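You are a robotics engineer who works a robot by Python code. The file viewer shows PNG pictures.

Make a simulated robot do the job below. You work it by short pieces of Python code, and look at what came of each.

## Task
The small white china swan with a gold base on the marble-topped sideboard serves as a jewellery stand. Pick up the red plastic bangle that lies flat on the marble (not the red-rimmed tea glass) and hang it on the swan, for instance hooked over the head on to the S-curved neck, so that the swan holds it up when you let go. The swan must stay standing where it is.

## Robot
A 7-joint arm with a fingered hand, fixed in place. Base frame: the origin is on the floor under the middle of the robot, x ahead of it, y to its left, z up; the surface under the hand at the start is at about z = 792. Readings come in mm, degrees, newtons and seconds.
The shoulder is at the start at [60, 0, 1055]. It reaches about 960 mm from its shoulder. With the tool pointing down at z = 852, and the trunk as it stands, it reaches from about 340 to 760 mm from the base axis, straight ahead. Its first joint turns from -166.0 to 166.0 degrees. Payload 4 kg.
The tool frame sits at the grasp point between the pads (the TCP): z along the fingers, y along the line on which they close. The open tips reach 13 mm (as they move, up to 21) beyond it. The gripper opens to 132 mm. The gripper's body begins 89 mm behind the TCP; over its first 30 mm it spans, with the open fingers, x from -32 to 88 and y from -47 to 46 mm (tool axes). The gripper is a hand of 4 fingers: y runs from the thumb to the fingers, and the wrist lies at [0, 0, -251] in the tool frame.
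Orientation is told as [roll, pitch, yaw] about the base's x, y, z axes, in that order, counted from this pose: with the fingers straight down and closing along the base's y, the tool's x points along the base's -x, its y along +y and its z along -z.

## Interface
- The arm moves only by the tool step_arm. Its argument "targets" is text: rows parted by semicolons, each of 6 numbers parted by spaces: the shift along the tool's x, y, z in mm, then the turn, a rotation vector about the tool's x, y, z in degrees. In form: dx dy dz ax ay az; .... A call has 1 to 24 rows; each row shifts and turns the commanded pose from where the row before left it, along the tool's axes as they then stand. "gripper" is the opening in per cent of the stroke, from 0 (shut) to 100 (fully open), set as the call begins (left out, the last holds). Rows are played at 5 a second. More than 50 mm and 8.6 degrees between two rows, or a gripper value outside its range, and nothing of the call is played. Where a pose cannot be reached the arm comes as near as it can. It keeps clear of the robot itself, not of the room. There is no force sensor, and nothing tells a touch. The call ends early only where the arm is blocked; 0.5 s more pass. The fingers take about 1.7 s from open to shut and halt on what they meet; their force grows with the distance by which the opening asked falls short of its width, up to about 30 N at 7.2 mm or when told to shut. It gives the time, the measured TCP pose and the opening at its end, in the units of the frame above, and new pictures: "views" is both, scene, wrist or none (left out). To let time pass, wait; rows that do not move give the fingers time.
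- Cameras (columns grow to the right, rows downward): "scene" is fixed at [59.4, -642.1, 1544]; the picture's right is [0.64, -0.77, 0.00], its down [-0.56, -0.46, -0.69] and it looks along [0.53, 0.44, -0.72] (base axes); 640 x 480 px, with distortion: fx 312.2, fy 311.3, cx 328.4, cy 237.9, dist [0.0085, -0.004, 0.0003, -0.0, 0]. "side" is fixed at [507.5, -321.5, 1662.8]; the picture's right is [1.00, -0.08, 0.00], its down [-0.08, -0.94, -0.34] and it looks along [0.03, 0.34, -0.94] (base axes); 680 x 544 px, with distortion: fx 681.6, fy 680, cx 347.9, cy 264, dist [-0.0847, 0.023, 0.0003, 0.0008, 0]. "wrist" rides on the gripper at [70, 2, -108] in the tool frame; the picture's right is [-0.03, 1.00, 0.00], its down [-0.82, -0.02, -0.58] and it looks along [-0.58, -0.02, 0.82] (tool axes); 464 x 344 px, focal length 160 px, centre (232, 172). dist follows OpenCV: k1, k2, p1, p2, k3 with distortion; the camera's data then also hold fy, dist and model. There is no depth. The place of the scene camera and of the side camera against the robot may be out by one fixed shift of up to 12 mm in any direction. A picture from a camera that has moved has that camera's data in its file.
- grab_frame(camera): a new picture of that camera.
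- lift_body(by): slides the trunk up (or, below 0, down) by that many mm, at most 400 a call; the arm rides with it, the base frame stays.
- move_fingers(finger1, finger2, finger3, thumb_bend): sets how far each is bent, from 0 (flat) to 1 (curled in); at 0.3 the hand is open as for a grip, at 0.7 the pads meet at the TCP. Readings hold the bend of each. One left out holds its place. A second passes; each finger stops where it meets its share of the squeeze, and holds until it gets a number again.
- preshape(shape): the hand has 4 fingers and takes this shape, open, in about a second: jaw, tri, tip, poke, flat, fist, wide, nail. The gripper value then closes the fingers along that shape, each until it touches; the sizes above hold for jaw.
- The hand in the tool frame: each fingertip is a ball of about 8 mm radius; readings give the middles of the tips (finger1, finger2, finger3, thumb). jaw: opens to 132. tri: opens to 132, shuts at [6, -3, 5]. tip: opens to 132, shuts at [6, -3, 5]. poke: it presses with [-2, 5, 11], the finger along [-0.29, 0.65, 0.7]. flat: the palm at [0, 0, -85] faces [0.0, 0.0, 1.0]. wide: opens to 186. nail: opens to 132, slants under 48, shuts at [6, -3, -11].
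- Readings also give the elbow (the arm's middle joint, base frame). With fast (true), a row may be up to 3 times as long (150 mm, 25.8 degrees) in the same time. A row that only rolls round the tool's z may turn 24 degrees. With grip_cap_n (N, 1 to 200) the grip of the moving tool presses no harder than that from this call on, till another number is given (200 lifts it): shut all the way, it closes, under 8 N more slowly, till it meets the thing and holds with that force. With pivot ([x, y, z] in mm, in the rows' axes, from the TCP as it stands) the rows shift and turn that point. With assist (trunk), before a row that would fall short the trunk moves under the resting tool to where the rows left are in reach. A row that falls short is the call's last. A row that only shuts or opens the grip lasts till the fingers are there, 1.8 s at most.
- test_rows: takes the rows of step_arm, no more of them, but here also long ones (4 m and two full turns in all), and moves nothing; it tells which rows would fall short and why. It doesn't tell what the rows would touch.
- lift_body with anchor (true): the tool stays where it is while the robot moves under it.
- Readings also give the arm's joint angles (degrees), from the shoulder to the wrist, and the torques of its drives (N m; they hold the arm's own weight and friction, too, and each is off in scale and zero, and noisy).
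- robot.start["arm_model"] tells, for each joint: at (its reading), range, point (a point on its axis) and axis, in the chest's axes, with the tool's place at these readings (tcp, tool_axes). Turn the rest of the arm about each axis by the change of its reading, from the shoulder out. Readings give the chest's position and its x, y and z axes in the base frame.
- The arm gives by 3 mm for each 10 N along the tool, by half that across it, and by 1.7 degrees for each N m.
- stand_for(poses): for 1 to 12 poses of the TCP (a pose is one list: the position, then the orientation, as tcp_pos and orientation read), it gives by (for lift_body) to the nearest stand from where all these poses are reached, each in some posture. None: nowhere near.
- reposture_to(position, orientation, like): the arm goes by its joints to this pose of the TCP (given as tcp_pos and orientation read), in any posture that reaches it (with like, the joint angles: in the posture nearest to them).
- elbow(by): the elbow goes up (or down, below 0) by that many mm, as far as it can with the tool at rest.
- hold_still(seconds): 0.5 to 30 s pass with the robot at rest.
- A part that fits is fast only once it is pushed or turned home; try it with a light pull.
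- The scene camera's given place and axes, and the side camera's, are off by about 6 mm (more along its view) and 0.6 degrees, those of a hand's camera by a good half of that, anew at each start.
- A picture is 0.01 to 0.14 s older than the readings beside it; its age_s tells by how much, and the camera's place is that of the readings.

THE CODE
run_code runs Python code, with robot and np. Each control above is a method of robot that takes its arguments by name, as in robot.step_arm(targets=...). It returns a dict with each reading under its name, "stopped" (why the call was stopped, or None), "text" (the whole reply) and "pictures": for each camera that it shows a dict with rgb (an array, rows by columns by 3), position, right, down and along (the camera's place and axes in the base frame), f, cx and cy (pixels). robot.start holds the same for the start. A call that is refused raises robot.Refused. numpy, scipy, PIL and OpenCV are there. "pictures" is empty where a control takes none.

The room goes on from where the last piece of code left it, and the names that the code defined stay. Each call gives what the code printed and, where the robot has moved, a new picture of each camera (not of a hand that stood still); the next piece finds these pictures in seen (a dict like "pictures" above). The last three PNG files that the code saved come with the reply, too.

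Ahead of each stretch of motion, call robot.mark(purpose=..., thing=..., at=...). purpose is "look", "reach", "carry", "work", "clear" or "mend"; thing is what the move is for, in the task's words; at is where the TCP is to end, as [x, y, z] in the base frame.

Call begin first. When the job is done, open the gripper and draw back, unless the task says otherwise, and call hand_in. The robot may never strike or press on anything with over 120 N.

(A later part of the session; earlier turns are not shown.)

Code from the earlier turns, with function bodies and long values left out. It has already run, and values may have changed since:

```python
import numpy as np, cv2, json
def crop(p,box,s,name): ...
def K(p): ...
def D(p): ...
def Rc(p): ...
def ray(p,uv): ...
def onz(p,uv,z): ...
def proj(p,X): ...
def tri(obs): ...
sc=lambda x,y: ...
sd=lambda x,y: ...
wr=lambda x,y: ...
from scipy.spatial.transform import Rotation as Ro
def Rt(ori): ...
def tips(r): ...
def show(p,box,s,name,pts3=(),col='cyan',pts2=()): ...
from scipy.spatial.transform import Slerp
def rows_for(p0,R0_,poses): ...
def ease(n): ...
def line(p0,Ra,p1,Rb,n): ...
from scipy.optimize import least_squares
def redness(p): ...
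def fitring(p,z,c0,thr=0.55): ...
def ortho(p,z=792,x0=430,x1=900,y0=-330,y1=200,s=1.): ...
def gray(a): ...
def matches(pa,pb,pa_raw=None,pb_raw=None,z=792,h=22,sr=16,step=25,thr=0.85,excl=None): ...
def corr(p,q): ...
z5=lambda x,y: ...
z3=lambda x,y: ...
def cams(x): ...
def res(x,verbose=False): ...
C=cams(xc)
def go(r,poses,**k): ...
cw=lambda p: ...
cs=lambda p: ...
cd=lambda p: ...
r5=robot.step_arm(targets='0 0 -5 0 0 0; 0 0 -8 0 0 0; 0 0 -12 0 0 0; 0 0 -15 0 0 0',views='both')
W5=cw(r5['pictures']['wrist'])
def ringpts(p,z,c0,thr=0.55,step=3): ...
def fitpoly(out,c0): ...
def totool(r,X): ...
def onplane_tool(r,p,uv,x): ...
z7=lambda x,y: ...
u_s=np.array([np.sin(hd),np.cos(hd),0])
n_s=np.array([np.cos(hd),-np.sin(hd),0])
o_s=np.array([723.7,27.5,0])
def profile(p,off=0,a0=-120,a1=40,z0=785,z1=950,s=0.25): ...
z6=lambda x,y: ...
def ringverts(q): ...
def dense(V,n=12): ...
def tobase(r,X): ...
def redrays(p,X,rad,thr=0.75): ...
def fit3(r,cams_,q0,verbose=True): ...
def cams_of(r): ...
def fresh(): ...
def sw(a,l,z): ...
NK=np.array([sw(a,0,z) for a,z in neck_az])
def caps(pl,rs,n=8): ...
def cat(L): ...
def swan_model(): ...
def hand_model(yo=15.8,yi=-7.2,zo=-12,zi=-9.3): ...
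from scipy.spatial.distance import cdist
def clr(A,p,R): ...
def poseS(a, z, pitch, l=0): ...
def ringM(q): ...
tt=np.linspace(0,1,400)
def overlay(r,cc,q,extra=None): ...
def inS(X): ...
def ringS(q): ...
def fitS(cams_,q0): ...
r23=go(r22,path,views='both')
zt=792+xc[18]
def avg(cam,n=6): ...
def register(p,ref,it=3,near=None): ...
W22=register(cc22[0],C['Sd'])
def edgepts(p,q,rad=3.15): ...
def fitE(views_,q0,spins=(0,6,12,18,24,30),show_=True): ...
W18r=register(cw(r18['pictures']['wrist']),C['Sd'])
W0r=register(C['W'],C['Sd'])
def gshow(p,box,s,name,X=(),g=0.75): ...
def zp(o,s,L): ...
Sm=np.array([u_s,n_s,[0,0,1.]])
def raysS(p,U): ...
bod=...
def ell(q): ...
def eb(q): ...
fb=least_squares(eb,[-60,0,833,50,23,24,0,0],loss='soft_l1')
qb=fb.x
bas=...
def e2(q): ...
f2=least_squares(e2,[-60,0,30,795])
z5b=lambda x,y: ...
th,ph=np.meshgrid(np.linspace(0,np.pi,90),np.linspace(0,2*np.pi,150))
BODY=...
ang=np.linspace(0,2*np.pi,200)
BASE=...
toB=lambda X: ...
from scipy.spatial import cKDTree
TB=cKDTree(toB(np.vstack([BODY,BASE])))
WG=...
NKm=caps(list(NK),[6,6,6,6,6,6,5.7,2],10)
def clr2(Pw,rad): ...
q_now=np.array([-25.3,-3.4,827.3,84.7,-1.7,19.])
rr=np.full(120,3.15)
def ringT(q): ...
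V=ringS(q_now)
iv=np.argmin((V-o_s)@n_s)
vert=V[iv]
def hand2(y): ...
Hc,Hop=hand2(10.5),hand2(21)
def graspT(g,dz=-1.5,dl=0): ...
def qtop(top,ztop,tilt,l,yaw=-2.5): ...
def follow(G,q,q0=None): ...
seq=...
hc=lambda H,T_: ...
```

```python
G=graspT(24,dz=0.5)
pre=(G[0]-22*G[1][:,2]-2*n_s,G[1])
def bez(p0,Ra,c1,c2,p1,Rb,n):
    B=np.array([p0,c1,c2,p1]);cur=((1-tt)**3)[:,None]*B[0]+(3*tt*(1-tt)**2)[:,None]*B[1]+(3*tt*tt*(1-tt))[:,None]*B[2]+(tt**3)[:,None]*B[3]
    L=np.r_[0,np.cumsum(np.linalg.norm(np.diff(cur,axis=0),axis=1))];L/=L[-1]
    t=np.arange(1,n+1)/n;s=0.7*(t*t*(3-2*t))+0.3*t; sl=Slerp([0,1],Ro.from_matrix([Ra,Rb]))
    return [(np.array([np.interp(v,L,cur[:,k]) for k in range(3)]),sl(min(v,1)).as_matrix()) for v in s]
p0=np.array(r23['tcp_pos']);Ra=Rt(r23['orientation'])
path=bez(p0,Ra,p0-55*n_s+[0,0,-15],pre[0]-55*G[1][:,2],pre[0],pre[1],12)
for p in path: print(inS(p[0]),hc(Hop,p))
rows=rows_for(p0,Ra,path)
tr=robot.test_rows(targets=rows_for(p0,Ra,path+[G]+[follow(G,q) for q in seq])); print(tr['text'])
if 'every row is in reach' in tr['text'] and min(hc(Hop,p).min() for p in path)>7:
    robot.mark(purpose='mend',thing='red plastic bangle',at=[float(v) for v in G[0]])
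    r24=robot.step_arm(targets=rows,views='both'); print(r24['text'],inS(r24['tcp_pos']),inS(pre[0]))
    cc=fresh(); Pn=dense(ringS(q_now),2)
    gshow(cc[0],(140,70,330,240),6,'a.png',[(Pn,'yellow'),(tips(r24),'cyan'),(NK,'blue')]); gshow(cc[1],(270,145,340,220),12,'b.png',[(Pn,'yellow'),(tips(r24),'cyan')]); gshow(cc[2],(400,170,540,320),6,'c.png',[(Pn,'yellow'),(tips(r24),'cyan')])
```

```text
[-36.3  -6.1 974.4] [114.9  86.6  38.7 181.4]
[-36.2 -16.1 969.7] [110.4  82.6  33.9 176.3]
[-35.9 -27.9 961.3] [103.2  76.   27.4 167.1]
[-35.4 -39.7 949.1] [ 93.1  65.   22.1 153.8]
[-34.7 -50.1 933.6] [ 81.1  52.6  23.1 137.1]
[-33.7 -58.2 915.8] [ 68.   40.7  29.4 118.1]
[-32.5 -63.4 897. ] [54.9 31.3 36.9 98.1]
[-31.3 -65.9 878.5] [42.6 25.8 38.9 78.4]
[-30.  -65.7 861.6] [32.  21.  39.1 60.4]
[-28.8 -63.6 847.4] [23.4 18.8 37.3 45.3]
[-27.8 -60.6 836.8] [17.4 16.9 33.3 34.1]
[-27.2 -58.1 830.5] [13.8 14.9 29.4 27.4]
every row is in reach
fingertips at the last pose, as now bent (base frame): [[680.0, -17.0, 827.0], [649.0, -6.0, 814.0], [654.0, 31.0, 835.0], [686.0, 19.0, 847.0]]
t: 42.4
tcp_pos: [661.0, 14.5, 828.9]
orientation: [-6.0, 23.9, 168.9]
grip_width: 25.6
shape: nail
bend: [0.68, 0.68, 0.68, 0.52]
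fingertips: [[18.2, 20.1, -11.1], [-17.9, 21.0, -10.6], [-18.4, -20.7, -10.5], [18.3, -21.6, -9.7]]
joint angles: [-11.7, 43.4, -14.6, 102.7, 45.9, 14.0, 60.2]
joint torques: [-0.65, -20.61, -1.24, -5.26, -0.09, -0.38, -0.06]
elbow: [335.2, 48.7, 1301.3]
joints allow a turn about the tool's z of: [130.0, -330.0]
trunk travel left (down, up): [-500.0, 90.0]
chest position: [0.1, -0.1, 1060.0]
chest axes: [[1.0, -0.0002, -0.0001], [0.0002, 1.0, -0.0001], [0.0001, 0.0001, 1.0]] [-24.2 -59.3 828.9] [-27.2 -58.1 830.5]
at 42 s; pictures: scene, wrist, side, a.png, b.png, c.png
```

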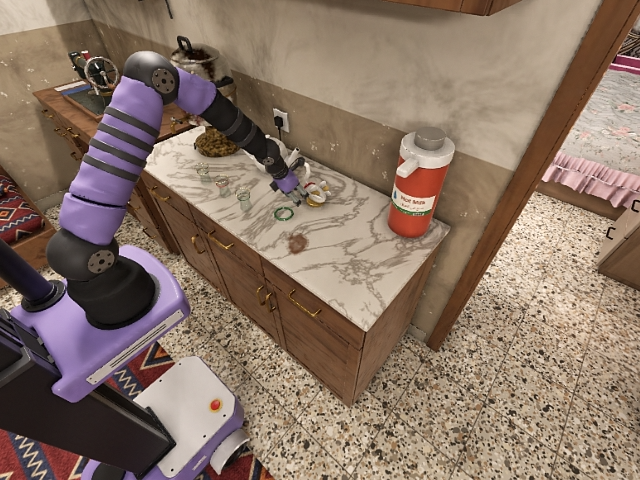

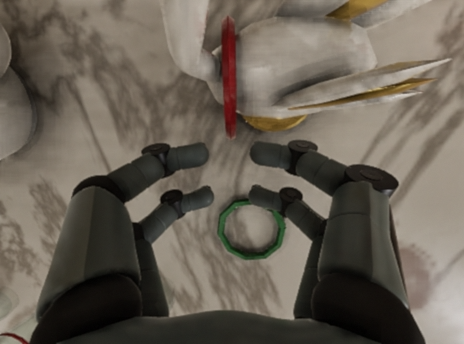

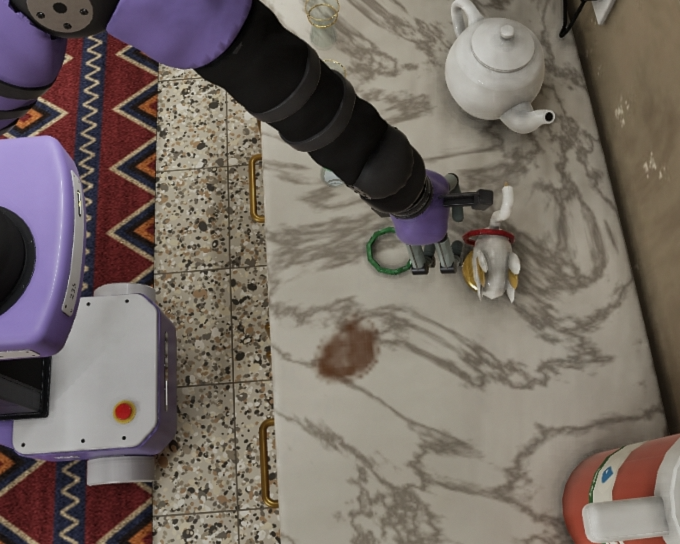

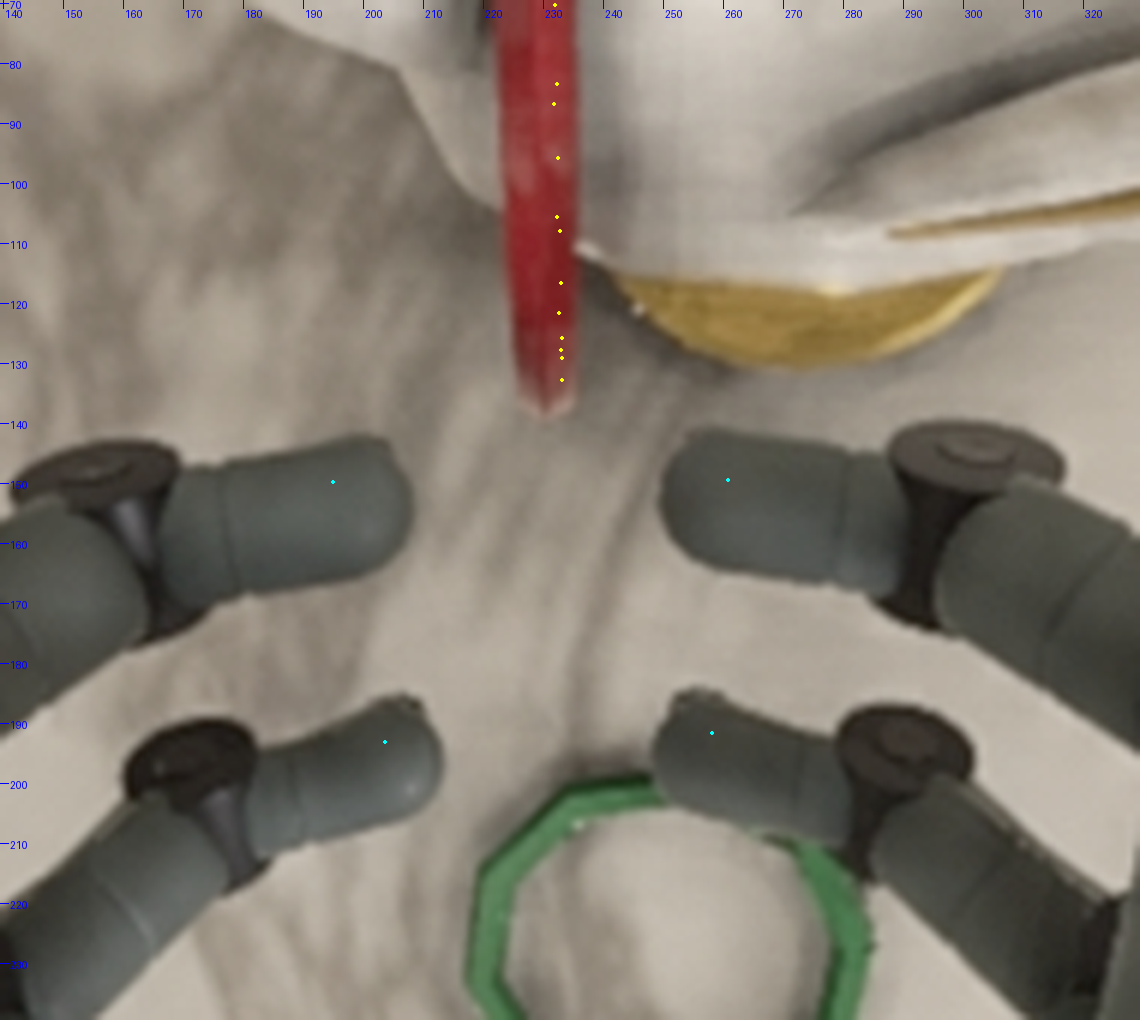

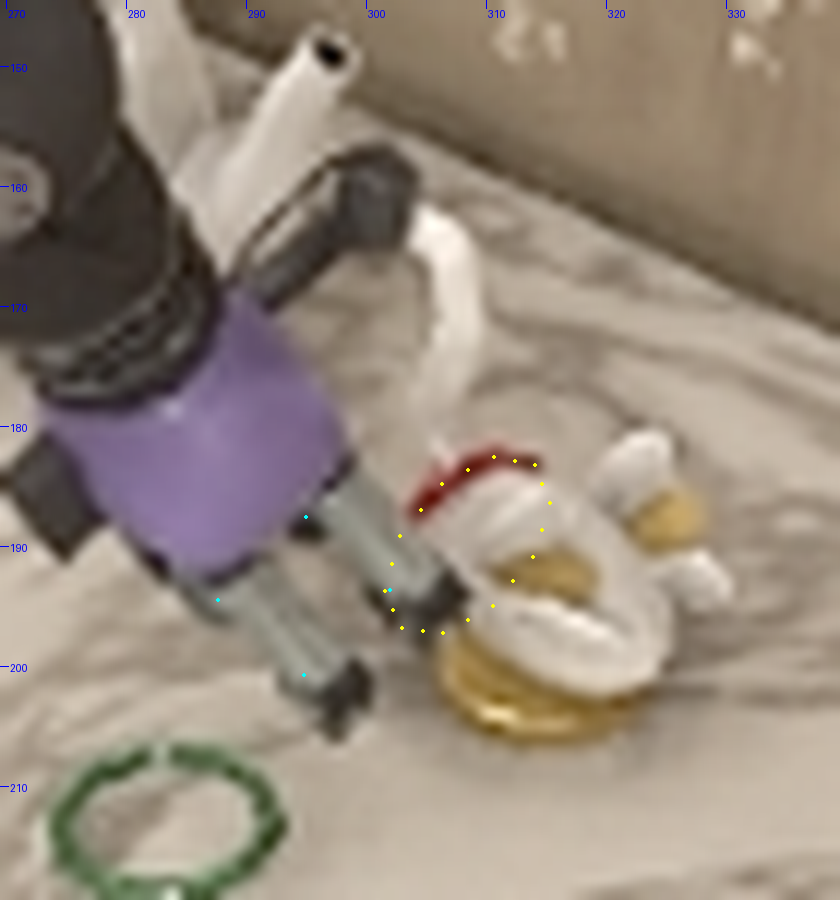

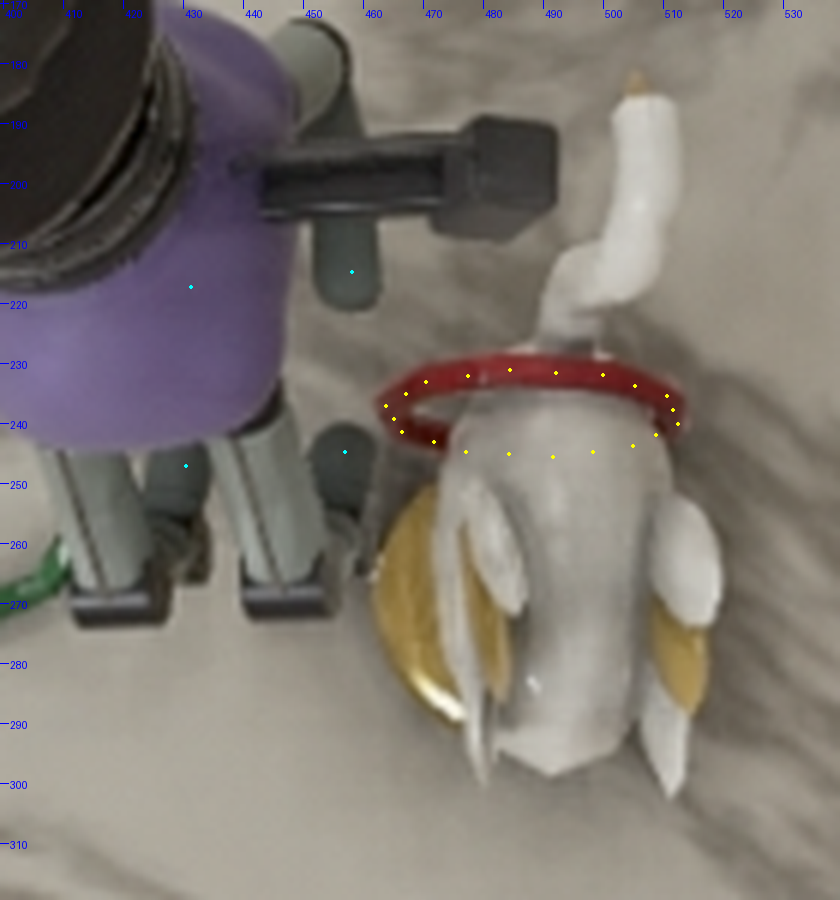

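```python
print('vertex in tool',totool(r24,vert).round(1))
Wg=register(cc[0],C['Sd']); print(cc[0]['position'])
Gp=G[0]+0.7*u_s
p0=np.array(r24['tcp_pos'])
path=[(p0+(Gp-p0)*s,G[1]) for s in(.25,.6,.87,1)]
r25=go(r24,path,views='both'); print(r25['text'],inS(r25['tcp_pos']),inS(Gp),'vertex in tool',totool(r25,vert).round(1))
cc=fresh()
gshow(cc[0],(140,70,330,240),6,'a.png',[(Pn,'yellow'),(tips(r25),'cyan'),(NK,'blue')]); gshow(cc[1],(270,145,340,220),12,'b.png',[(Pn,'yellow'),(tips(r25),'cyan')]); gshow(cc[2],(400,170,540,320),6,'c.png',[(Pn,'yellow'),(tips(r25),'cyan')])
```

```text
vertex in tool [20.7  2.9 11.3]
68 median px 0.21 [679.   -2.3 947.1]
[677.07647684  -2.62745868 946.67561892]
t: 43.4
tcp_pos: [673.3, 9.2, 810.3]
orientation: [-6.0, 23.8, 169.0]
grip_width: 25.6
shape: nail
bend: [0.68, 0.68, 0.68, 0.52]
fingertips: [[18.2, 20.1, -11.1], [-17.9, 21.0, -10.6], [-18.4, -20.7, -10.5], [18.3, -21.6, -9.7]]
joint angles: [-10.0, 46.7, -13.3, 99.8, 46.3, 13.6, 59.3]
joint torques: [-1.09, -21.68, -1.25, -5.6, 0.08, -0.42, -0.04]
elbow: [351.0, 39.5, 1280.8]
joints allow a turn about the tool's z of: [130.0, -330.0]
trunk travel left (down, up): [-500.0, 90.0]
chest position: [0.4, -0.3, 1059.9]
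chest axes: [[1.0, -0.0002, -0.0003], [0.0002, 1.0, 0.0001], [0.0003, -0.0001, 1.0]] [-27.2 -46.2 810.3] [-24.3 -47.2 810.5] vertex in tool [ 16.2  -2.2 -10.6]
at 43 s; pictures: scene, wrist, side, a.png, b.png, c.png
```

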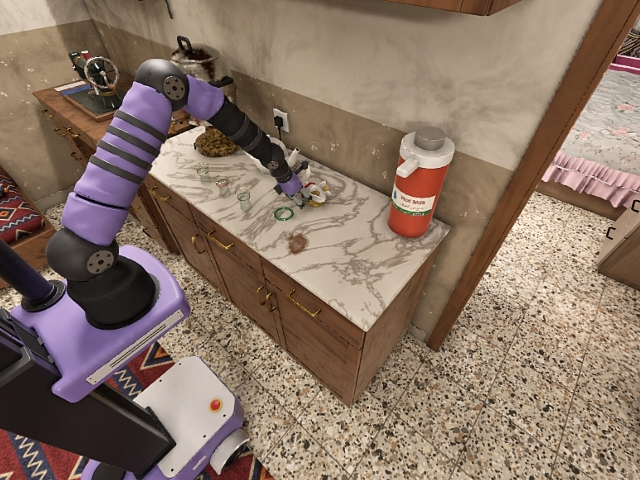

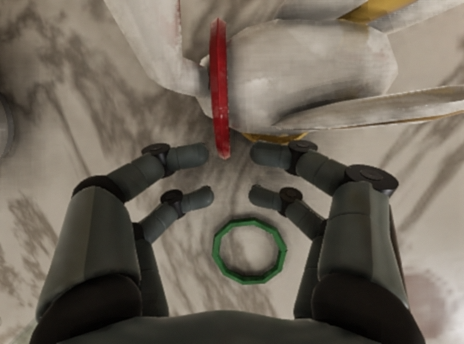

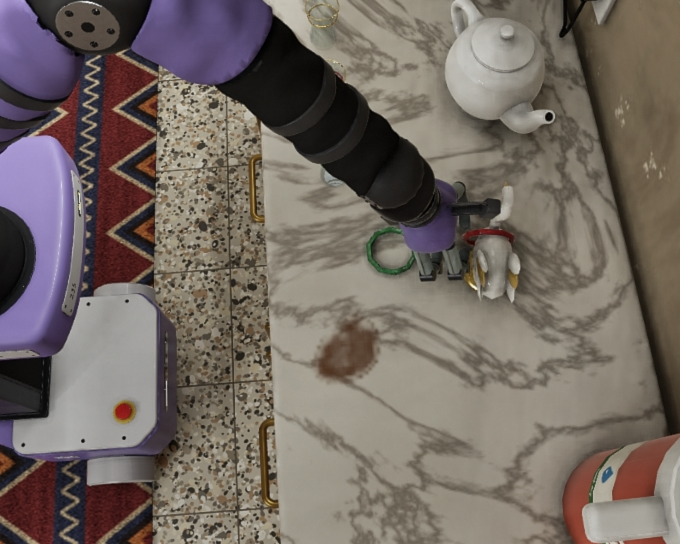

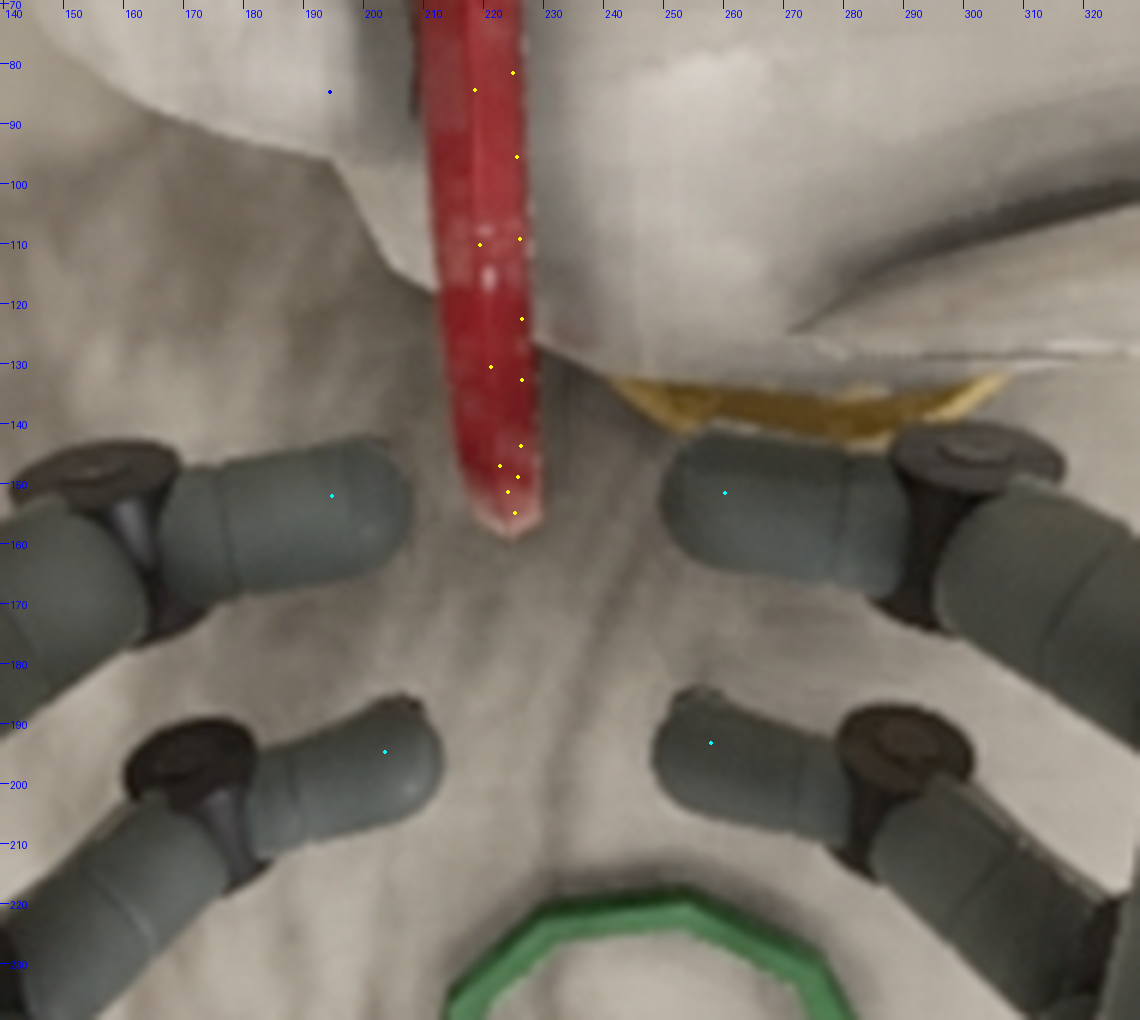

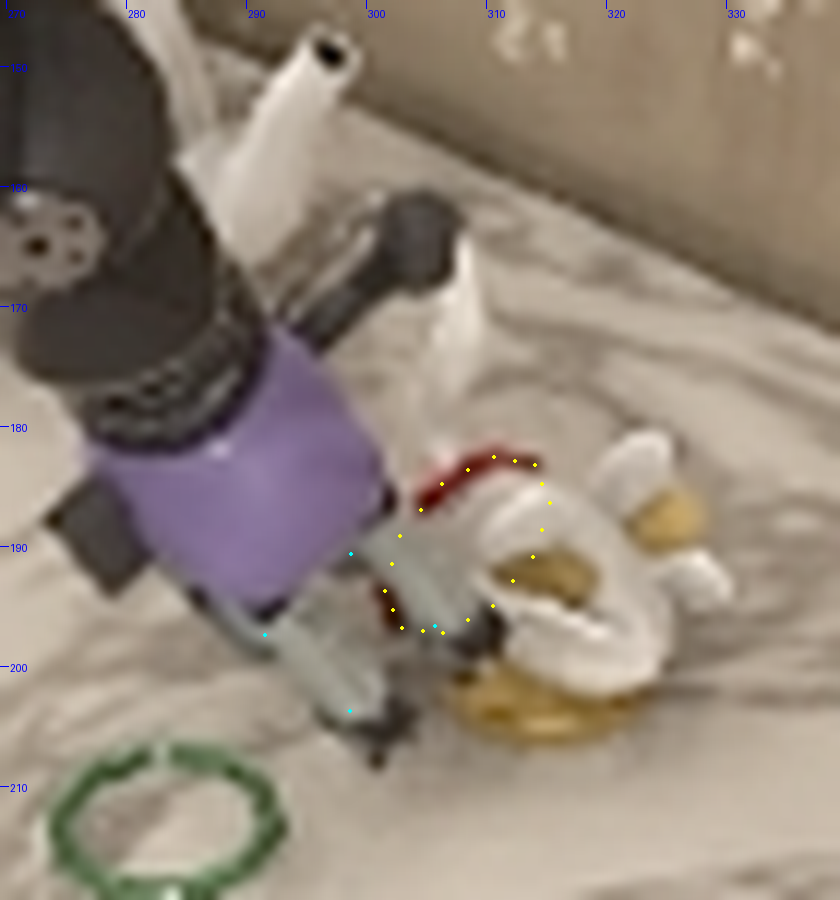

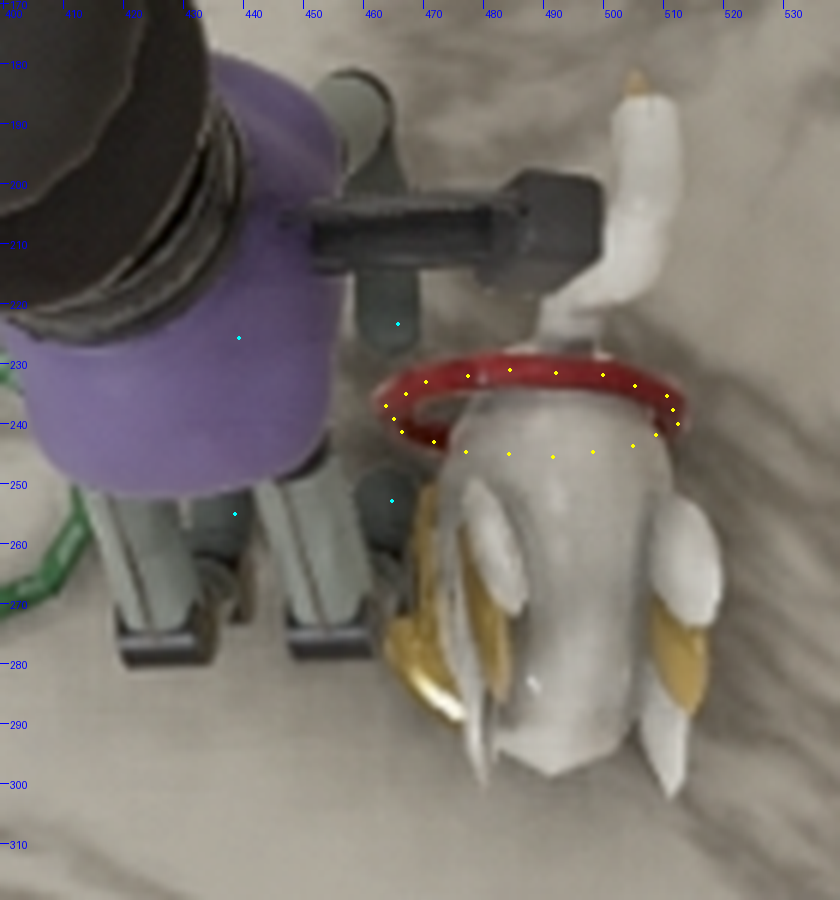

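```python
r26=robot.step_arm(targets='0 -2.7 0 0 0 0'+'; 0 0 0 0 0 0'*7,gripper=0,grip_cap_n=5,views='both'); print(r26['text'],inS(r26['tcp_pos']),'vertex in tool',totool(r26,vert).round(1))
cc=fresh()
gshow(cc[0],(140,10,330,220),5,'a.png',[(Pn,'yellow'),(tips(r26),'cyan')]); gshow(cc[2],(420,170,540,320),6,'c.png',[(Pn,'yellow'),(tips(r26),'cyan')])
```

```text
t: 45.1
tcp_pos: [672.8, 13.4, 810.5]
orientation: [-6.0, 23.9, 168.9]
grip_width: 2.4
shape: nail
bend: [0.74, 0.75, 0.76, 0.58]
fingertips: [[18.1, 8.3, -11.5], [-18.1, 6.0, -12.2], [-17.5, -5.6, -12.7], [17.9, -10.7, -11.1]]
joint angles: [-10.5, 46.7, -13.5, 99.7, 46.3, 13.6, 59.7]
joint torques: [-1.26, -20.6, -1.47, -5.56, -0.08, -0.34, 0.02]
elbow: [351.0, 45.6, 1284.4]
joints allow a turn about the tool's z of: [130.0, -330.0]
trunk travel left (down, up): [-500.0, 90.0]
chest position: [0.2, -0.1, 1060.0]
chest axes: [[1.0, -0.0002, -0.0002], [0.0002, 1.0, 0.0], [0.0002, 0.0, 1.0]] [-23.1 -47.5 810.5] vertex in tool [ 17.4   1.9 -10.3]
at 45 s; pictures: scene, wrist, side, a.png, c.png
```

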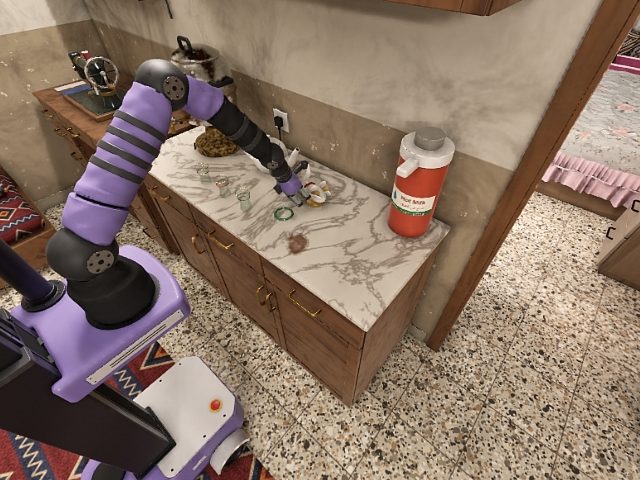

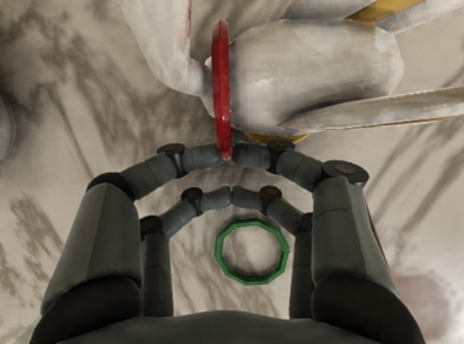

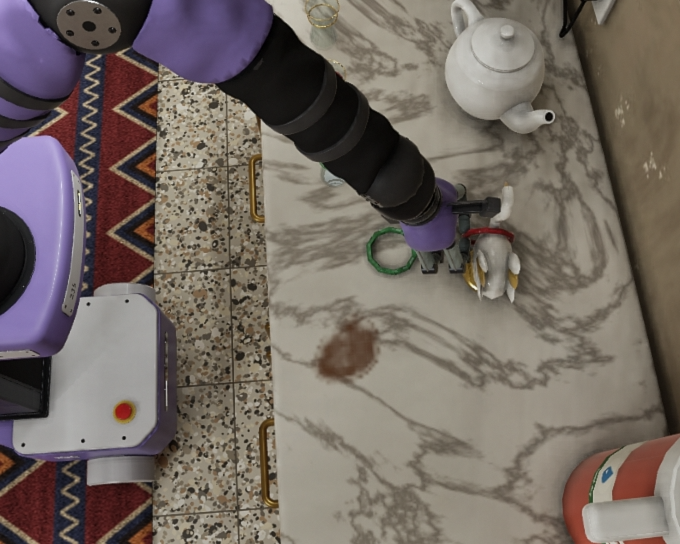

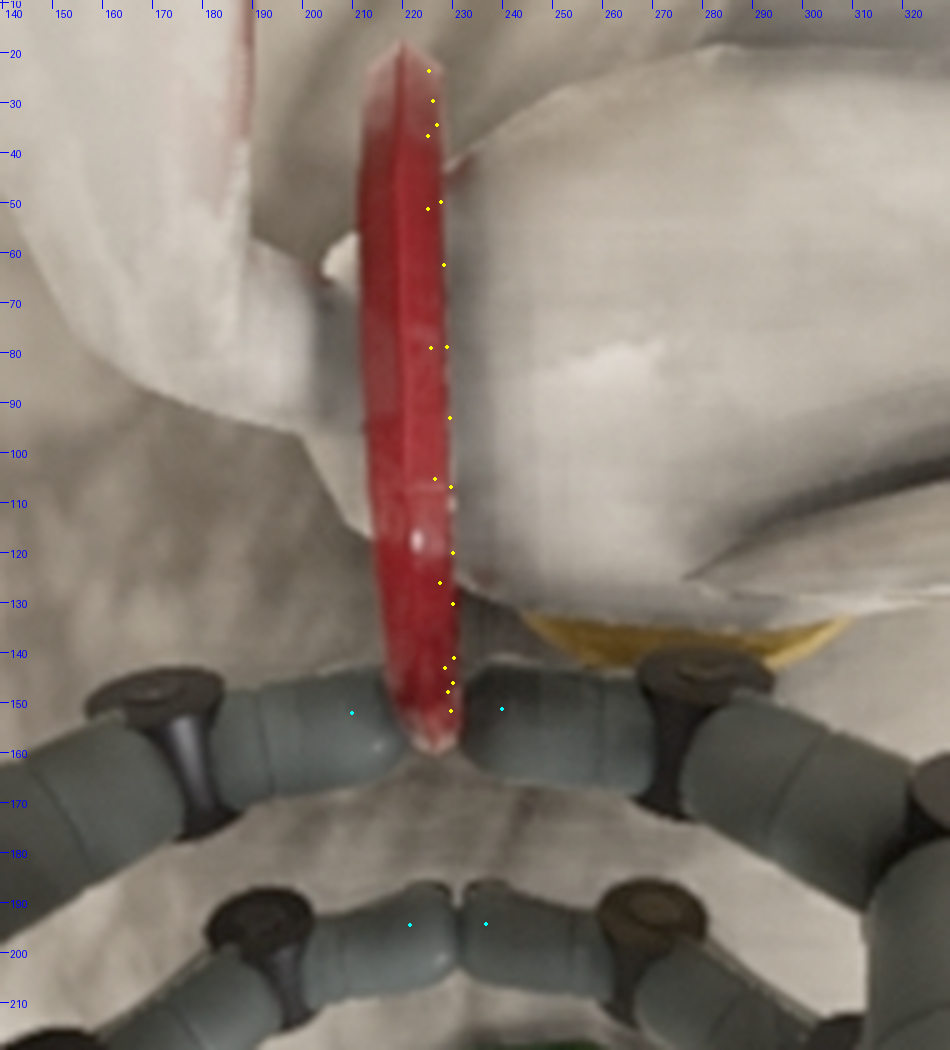

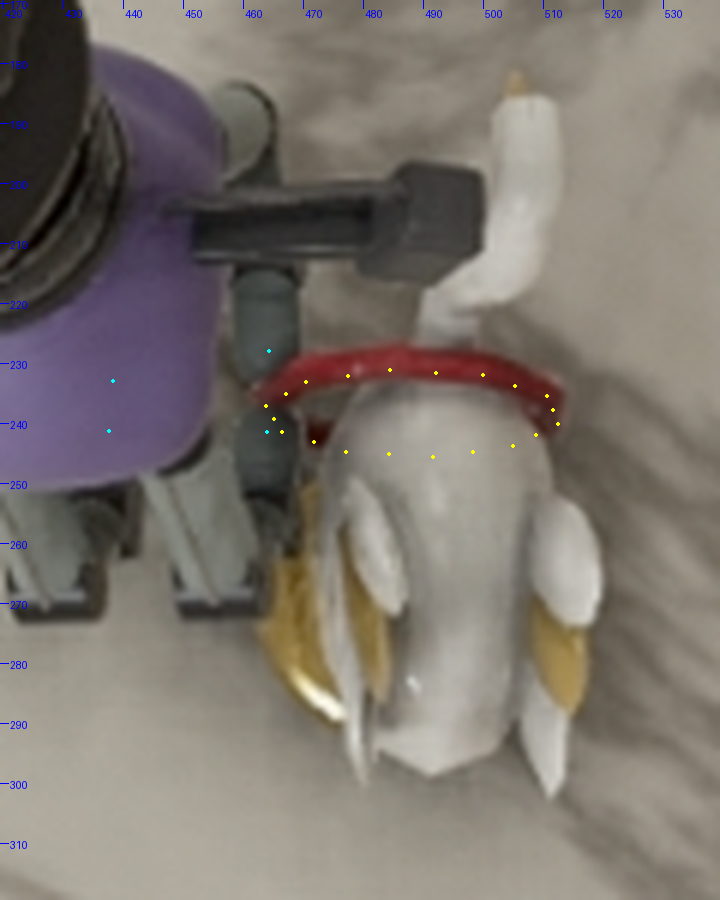

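```python
q_g=q_now+np.array([1.6,-0.3,0,0,0,0])
Gh=(np.array(r26['tcp_pos']),Rt(r26['orientation']))
seq=[qtop(-27,860.5,82,-3.5,-1.8),qtop(-29.5,862.8,77.5,-3.3),qtop(-33.5,864.8,72.5,-3),qtop(-38.5,866,68,-2.8),qtop(-43,866.2,65,-2.6)]
path=[follow(Gh,q,q_g) for q in seq]
print([hc(Hc,p)[:3].min() for p in path])
robot.mark(purpose='mend',thing='red plastic bangle',at=[float(v) for v in follow(Gh,qtop(-48.5,864.7,65,-2.5),q_g)[0]])
r27=go(r26,path,views='both'); print(r27['text'],inS(r27['tcp_pos']),inS(path[-1][0]))
cc=fresh(); Pn=dense(ringS(seq[-1]),2)
gshow(cc[0],(110,0,350,220),5,'a.png',[(Pn,'yellow'),(tips(r27),'cyan')]); gshow(cc[1],(270,145,340,220),12,'b.png',[(Pn,'yellow'),(tips(r27),'cyan')]); gshow(cc[2],(420,170,540,320),6,'c.png',[(Pn,'yellow'),(tips(r27),'cyan')])
```

```text
[np.float64(4.1), np.float64(3.6), np.float64(3.2), np.float64(2.8), np.float64(2.5)]
t: 46.6
tcp_pos: [672.5, 12.8, 823.2]
orientation: [-27.1, 21.6, 161.1]
grip_width: 2.2
shape: nail
bend: [0.74, 0.75, 0.76, 0.58]
fingertips: [[17.6, 9.6, -11.6], [-18.1, 6.0, -12.2], [-17.5, -5.6, -12.7], [17.9, -10.7, -11.1]]
joint angles: [19.6, 47.4, 16.0, 101.0, 56.3, 14.8, 39.8]
joint torques: [-1.04, -20.04, 2.59, -5.61, 0.12, 0.21, -0.05]
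elbow: [341.9, -92.8, 1279.1]
joints allow a turn about the tool's z of: [140.0, -320.0]
trunk travel left (down, up): [-500.0, 90.0]
chest position: [0.2, -0.3, 1060.0]
chest axes: [[1.0, -0.0002, -0.0002], [0.0002, 1.0, 0.0001], [0.0002, -0.0001, 1.0]] [-23.8 -47.7 823.2] [-24.5 -46.6 823.1]
at 47 s; pictures: scene, wrist, side, a.png, b.png, c.png
```

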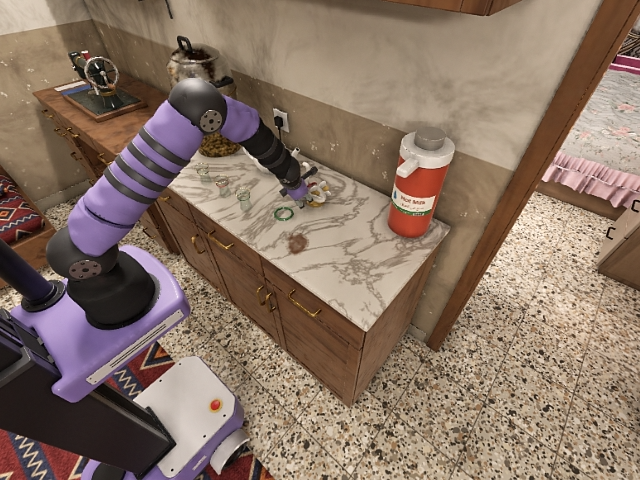

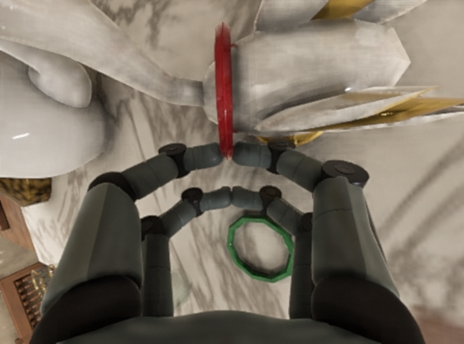

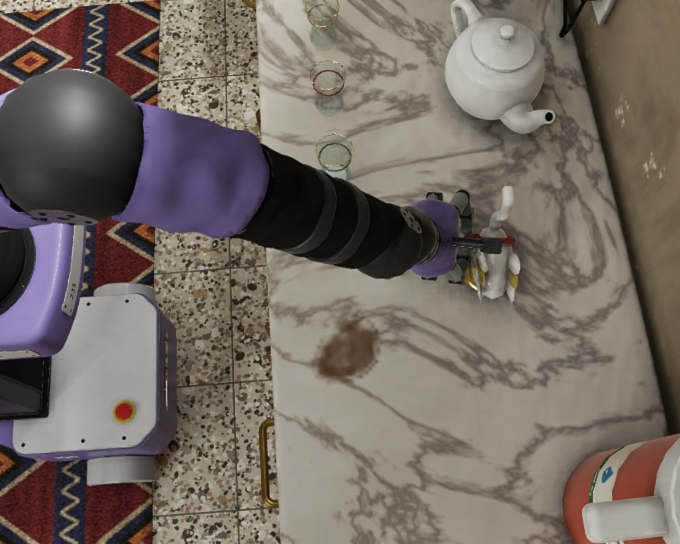

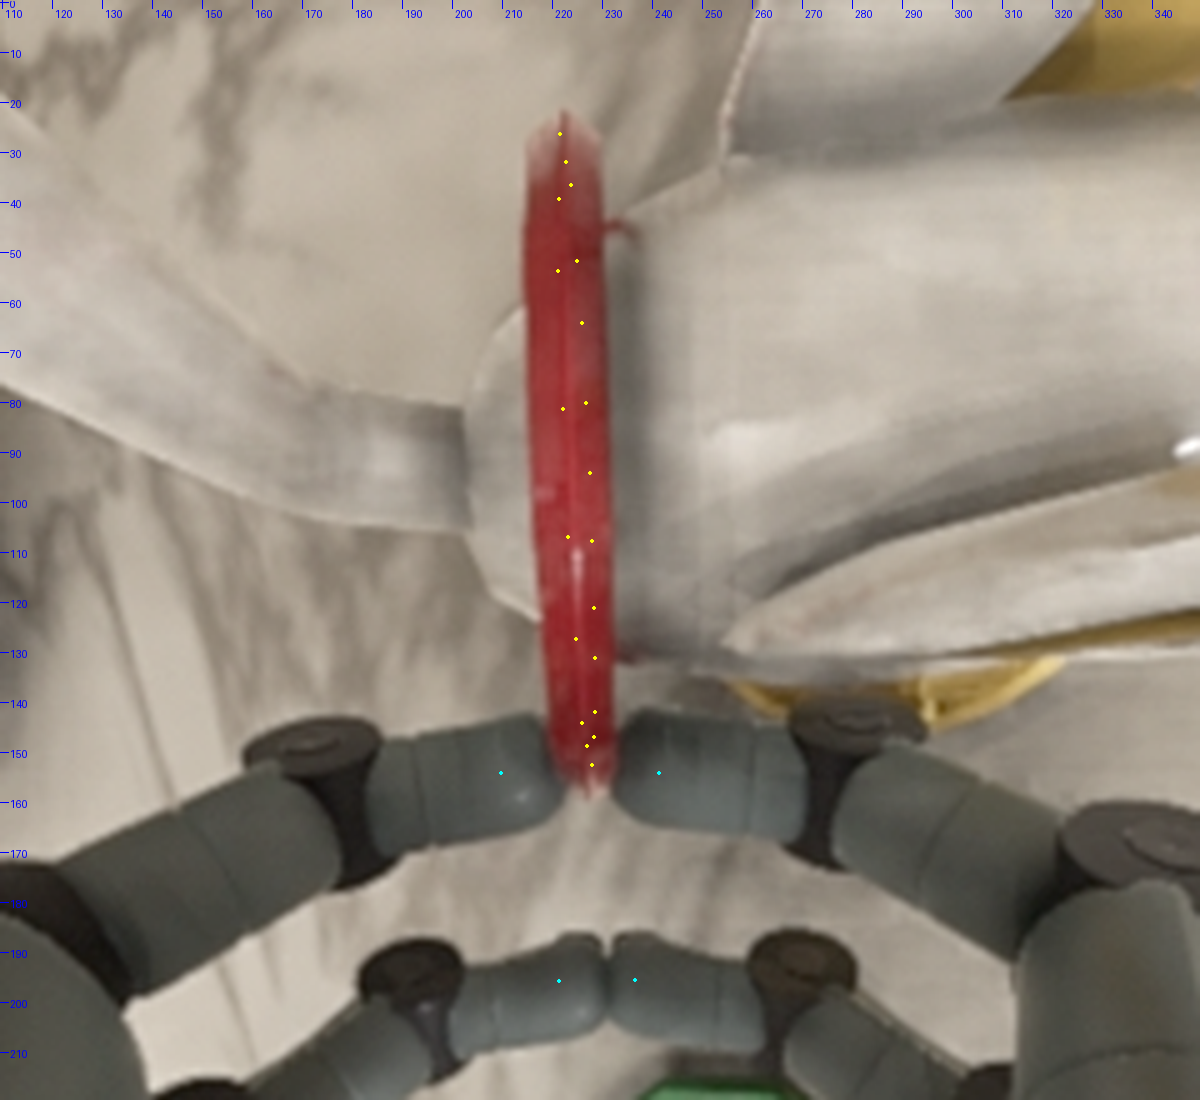

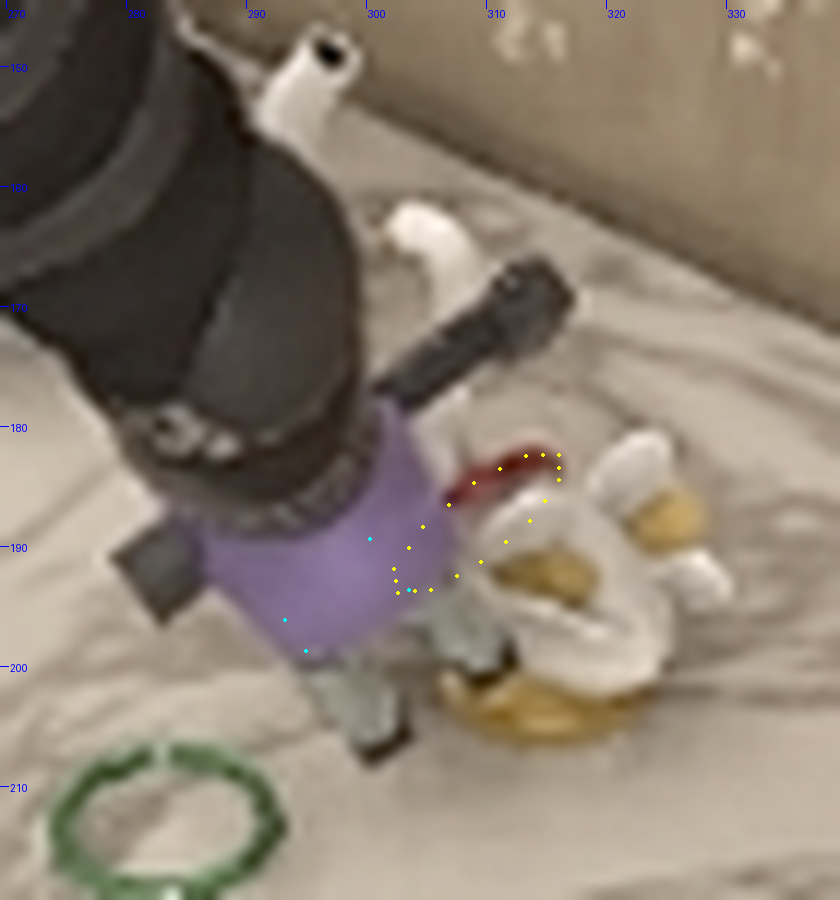

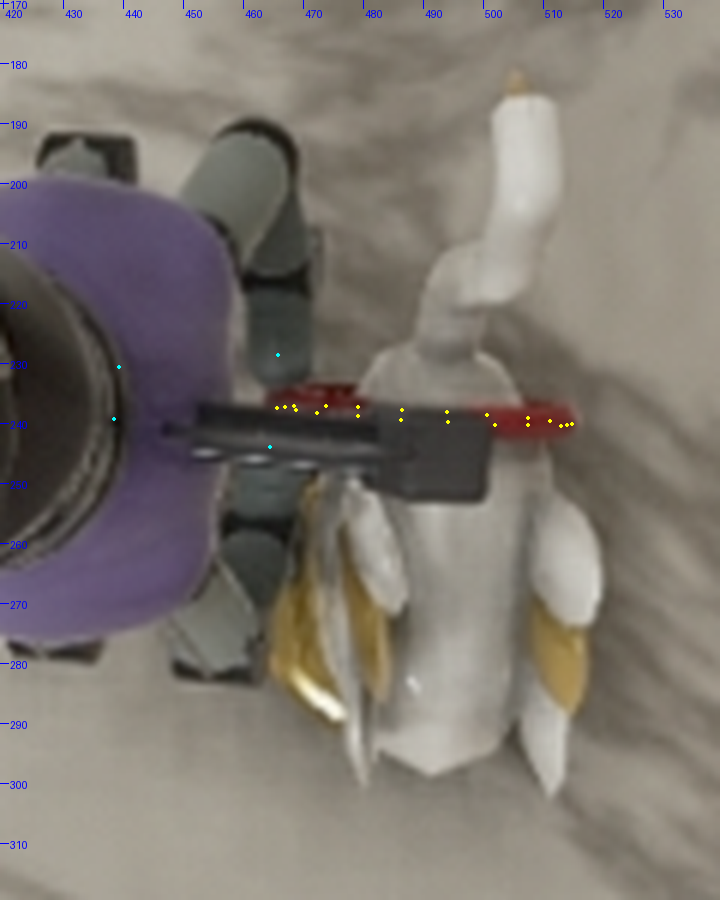

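```python
Gh2=(np.array(r27['tcp_pos']),Rt(r27['orientation'])); q_h=seq[-1]+np.array([1.1,-0.4,0,0,0,0])
seq2=[qtop(-45.5,865.8,64.5,-2.6),qtop(-48,865,64,-2.3),qtop(-49,864,64,-2.2)]
path=[follow(Gh2,q,q_h) for q in seq2]
print([hc(Hc,p)[:3].min() for p in path],[clr2(dense(ringS(q)),rr).round(1) for q in seq2])
r28=go(r27,path,views='both'); print(r28['text'],inS(r28['tcp_pos']),inS(path[-1][0]))
cc=fresh(); Pn=dense(ringS(seq2[-1]),2)
gshow(cc[0],(110,0,350,220),5,'a.png',[(Pn,'yellow'),(tips(r28),'cyan')]); gshow(cc[1],(270,145,340,220),12,'b.png',[(Pn,'yellow'),(tips(r28),'cyan')]); gshow(cc[2],(420,170,540,320),6,'c.png',[(Pn,'yellow'),(tips(r28),'cyan')])
```

```text
[np.float64(3.0), np.float64(2.5), np.float64(2.3)] [array([ 0.9,  6.8, 24.6, 14. ]), array([ 0.4,  4.3, 26. , 13.5]), array([ 0.2,  3. , 27. , 12.5])]
t: 47.5
tcp_pos: [673.1, 5.3, 820.9]
orientation: [-28.3, 21.2, 160.5]
grip_width: 2.1
shape: nail
bend: [0.74, 0.75, 0.76, 0.58]
fingertips: [[18.0, 8.2, -10.7], [-18.1, 6.0, -12.2], [-17.5, -5.6, -12.7], [18.0, -10.0, -9.8]]
joint angles: [21.7, 48.2, 17.3, 100.7, 56.7, 15.5, 38.3]
joint torques: [-1.37, -20.2, 2.47, -5.4, -0.01, 0.25, -0.05]
elbow: [341.3, -100.7, 1274.9]
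joints allow a turn about the tool's z of: [150.0, -320.0]
trunk travel left (down, up): [-500.0, 90.0]
chest position: [0.2, -0.3, 1060.0]
chest axes: [[1.0, -0.0002, -0.0002], [0.0002, 1.0, 0.0001], [0.0002, -0.0001, 1.0]] [-31.  -45.7 820.9] [-30.1 -46.9 821.4]
at 48 s; pictures: scene, wrist, side, a.png, b.png, c.png
```

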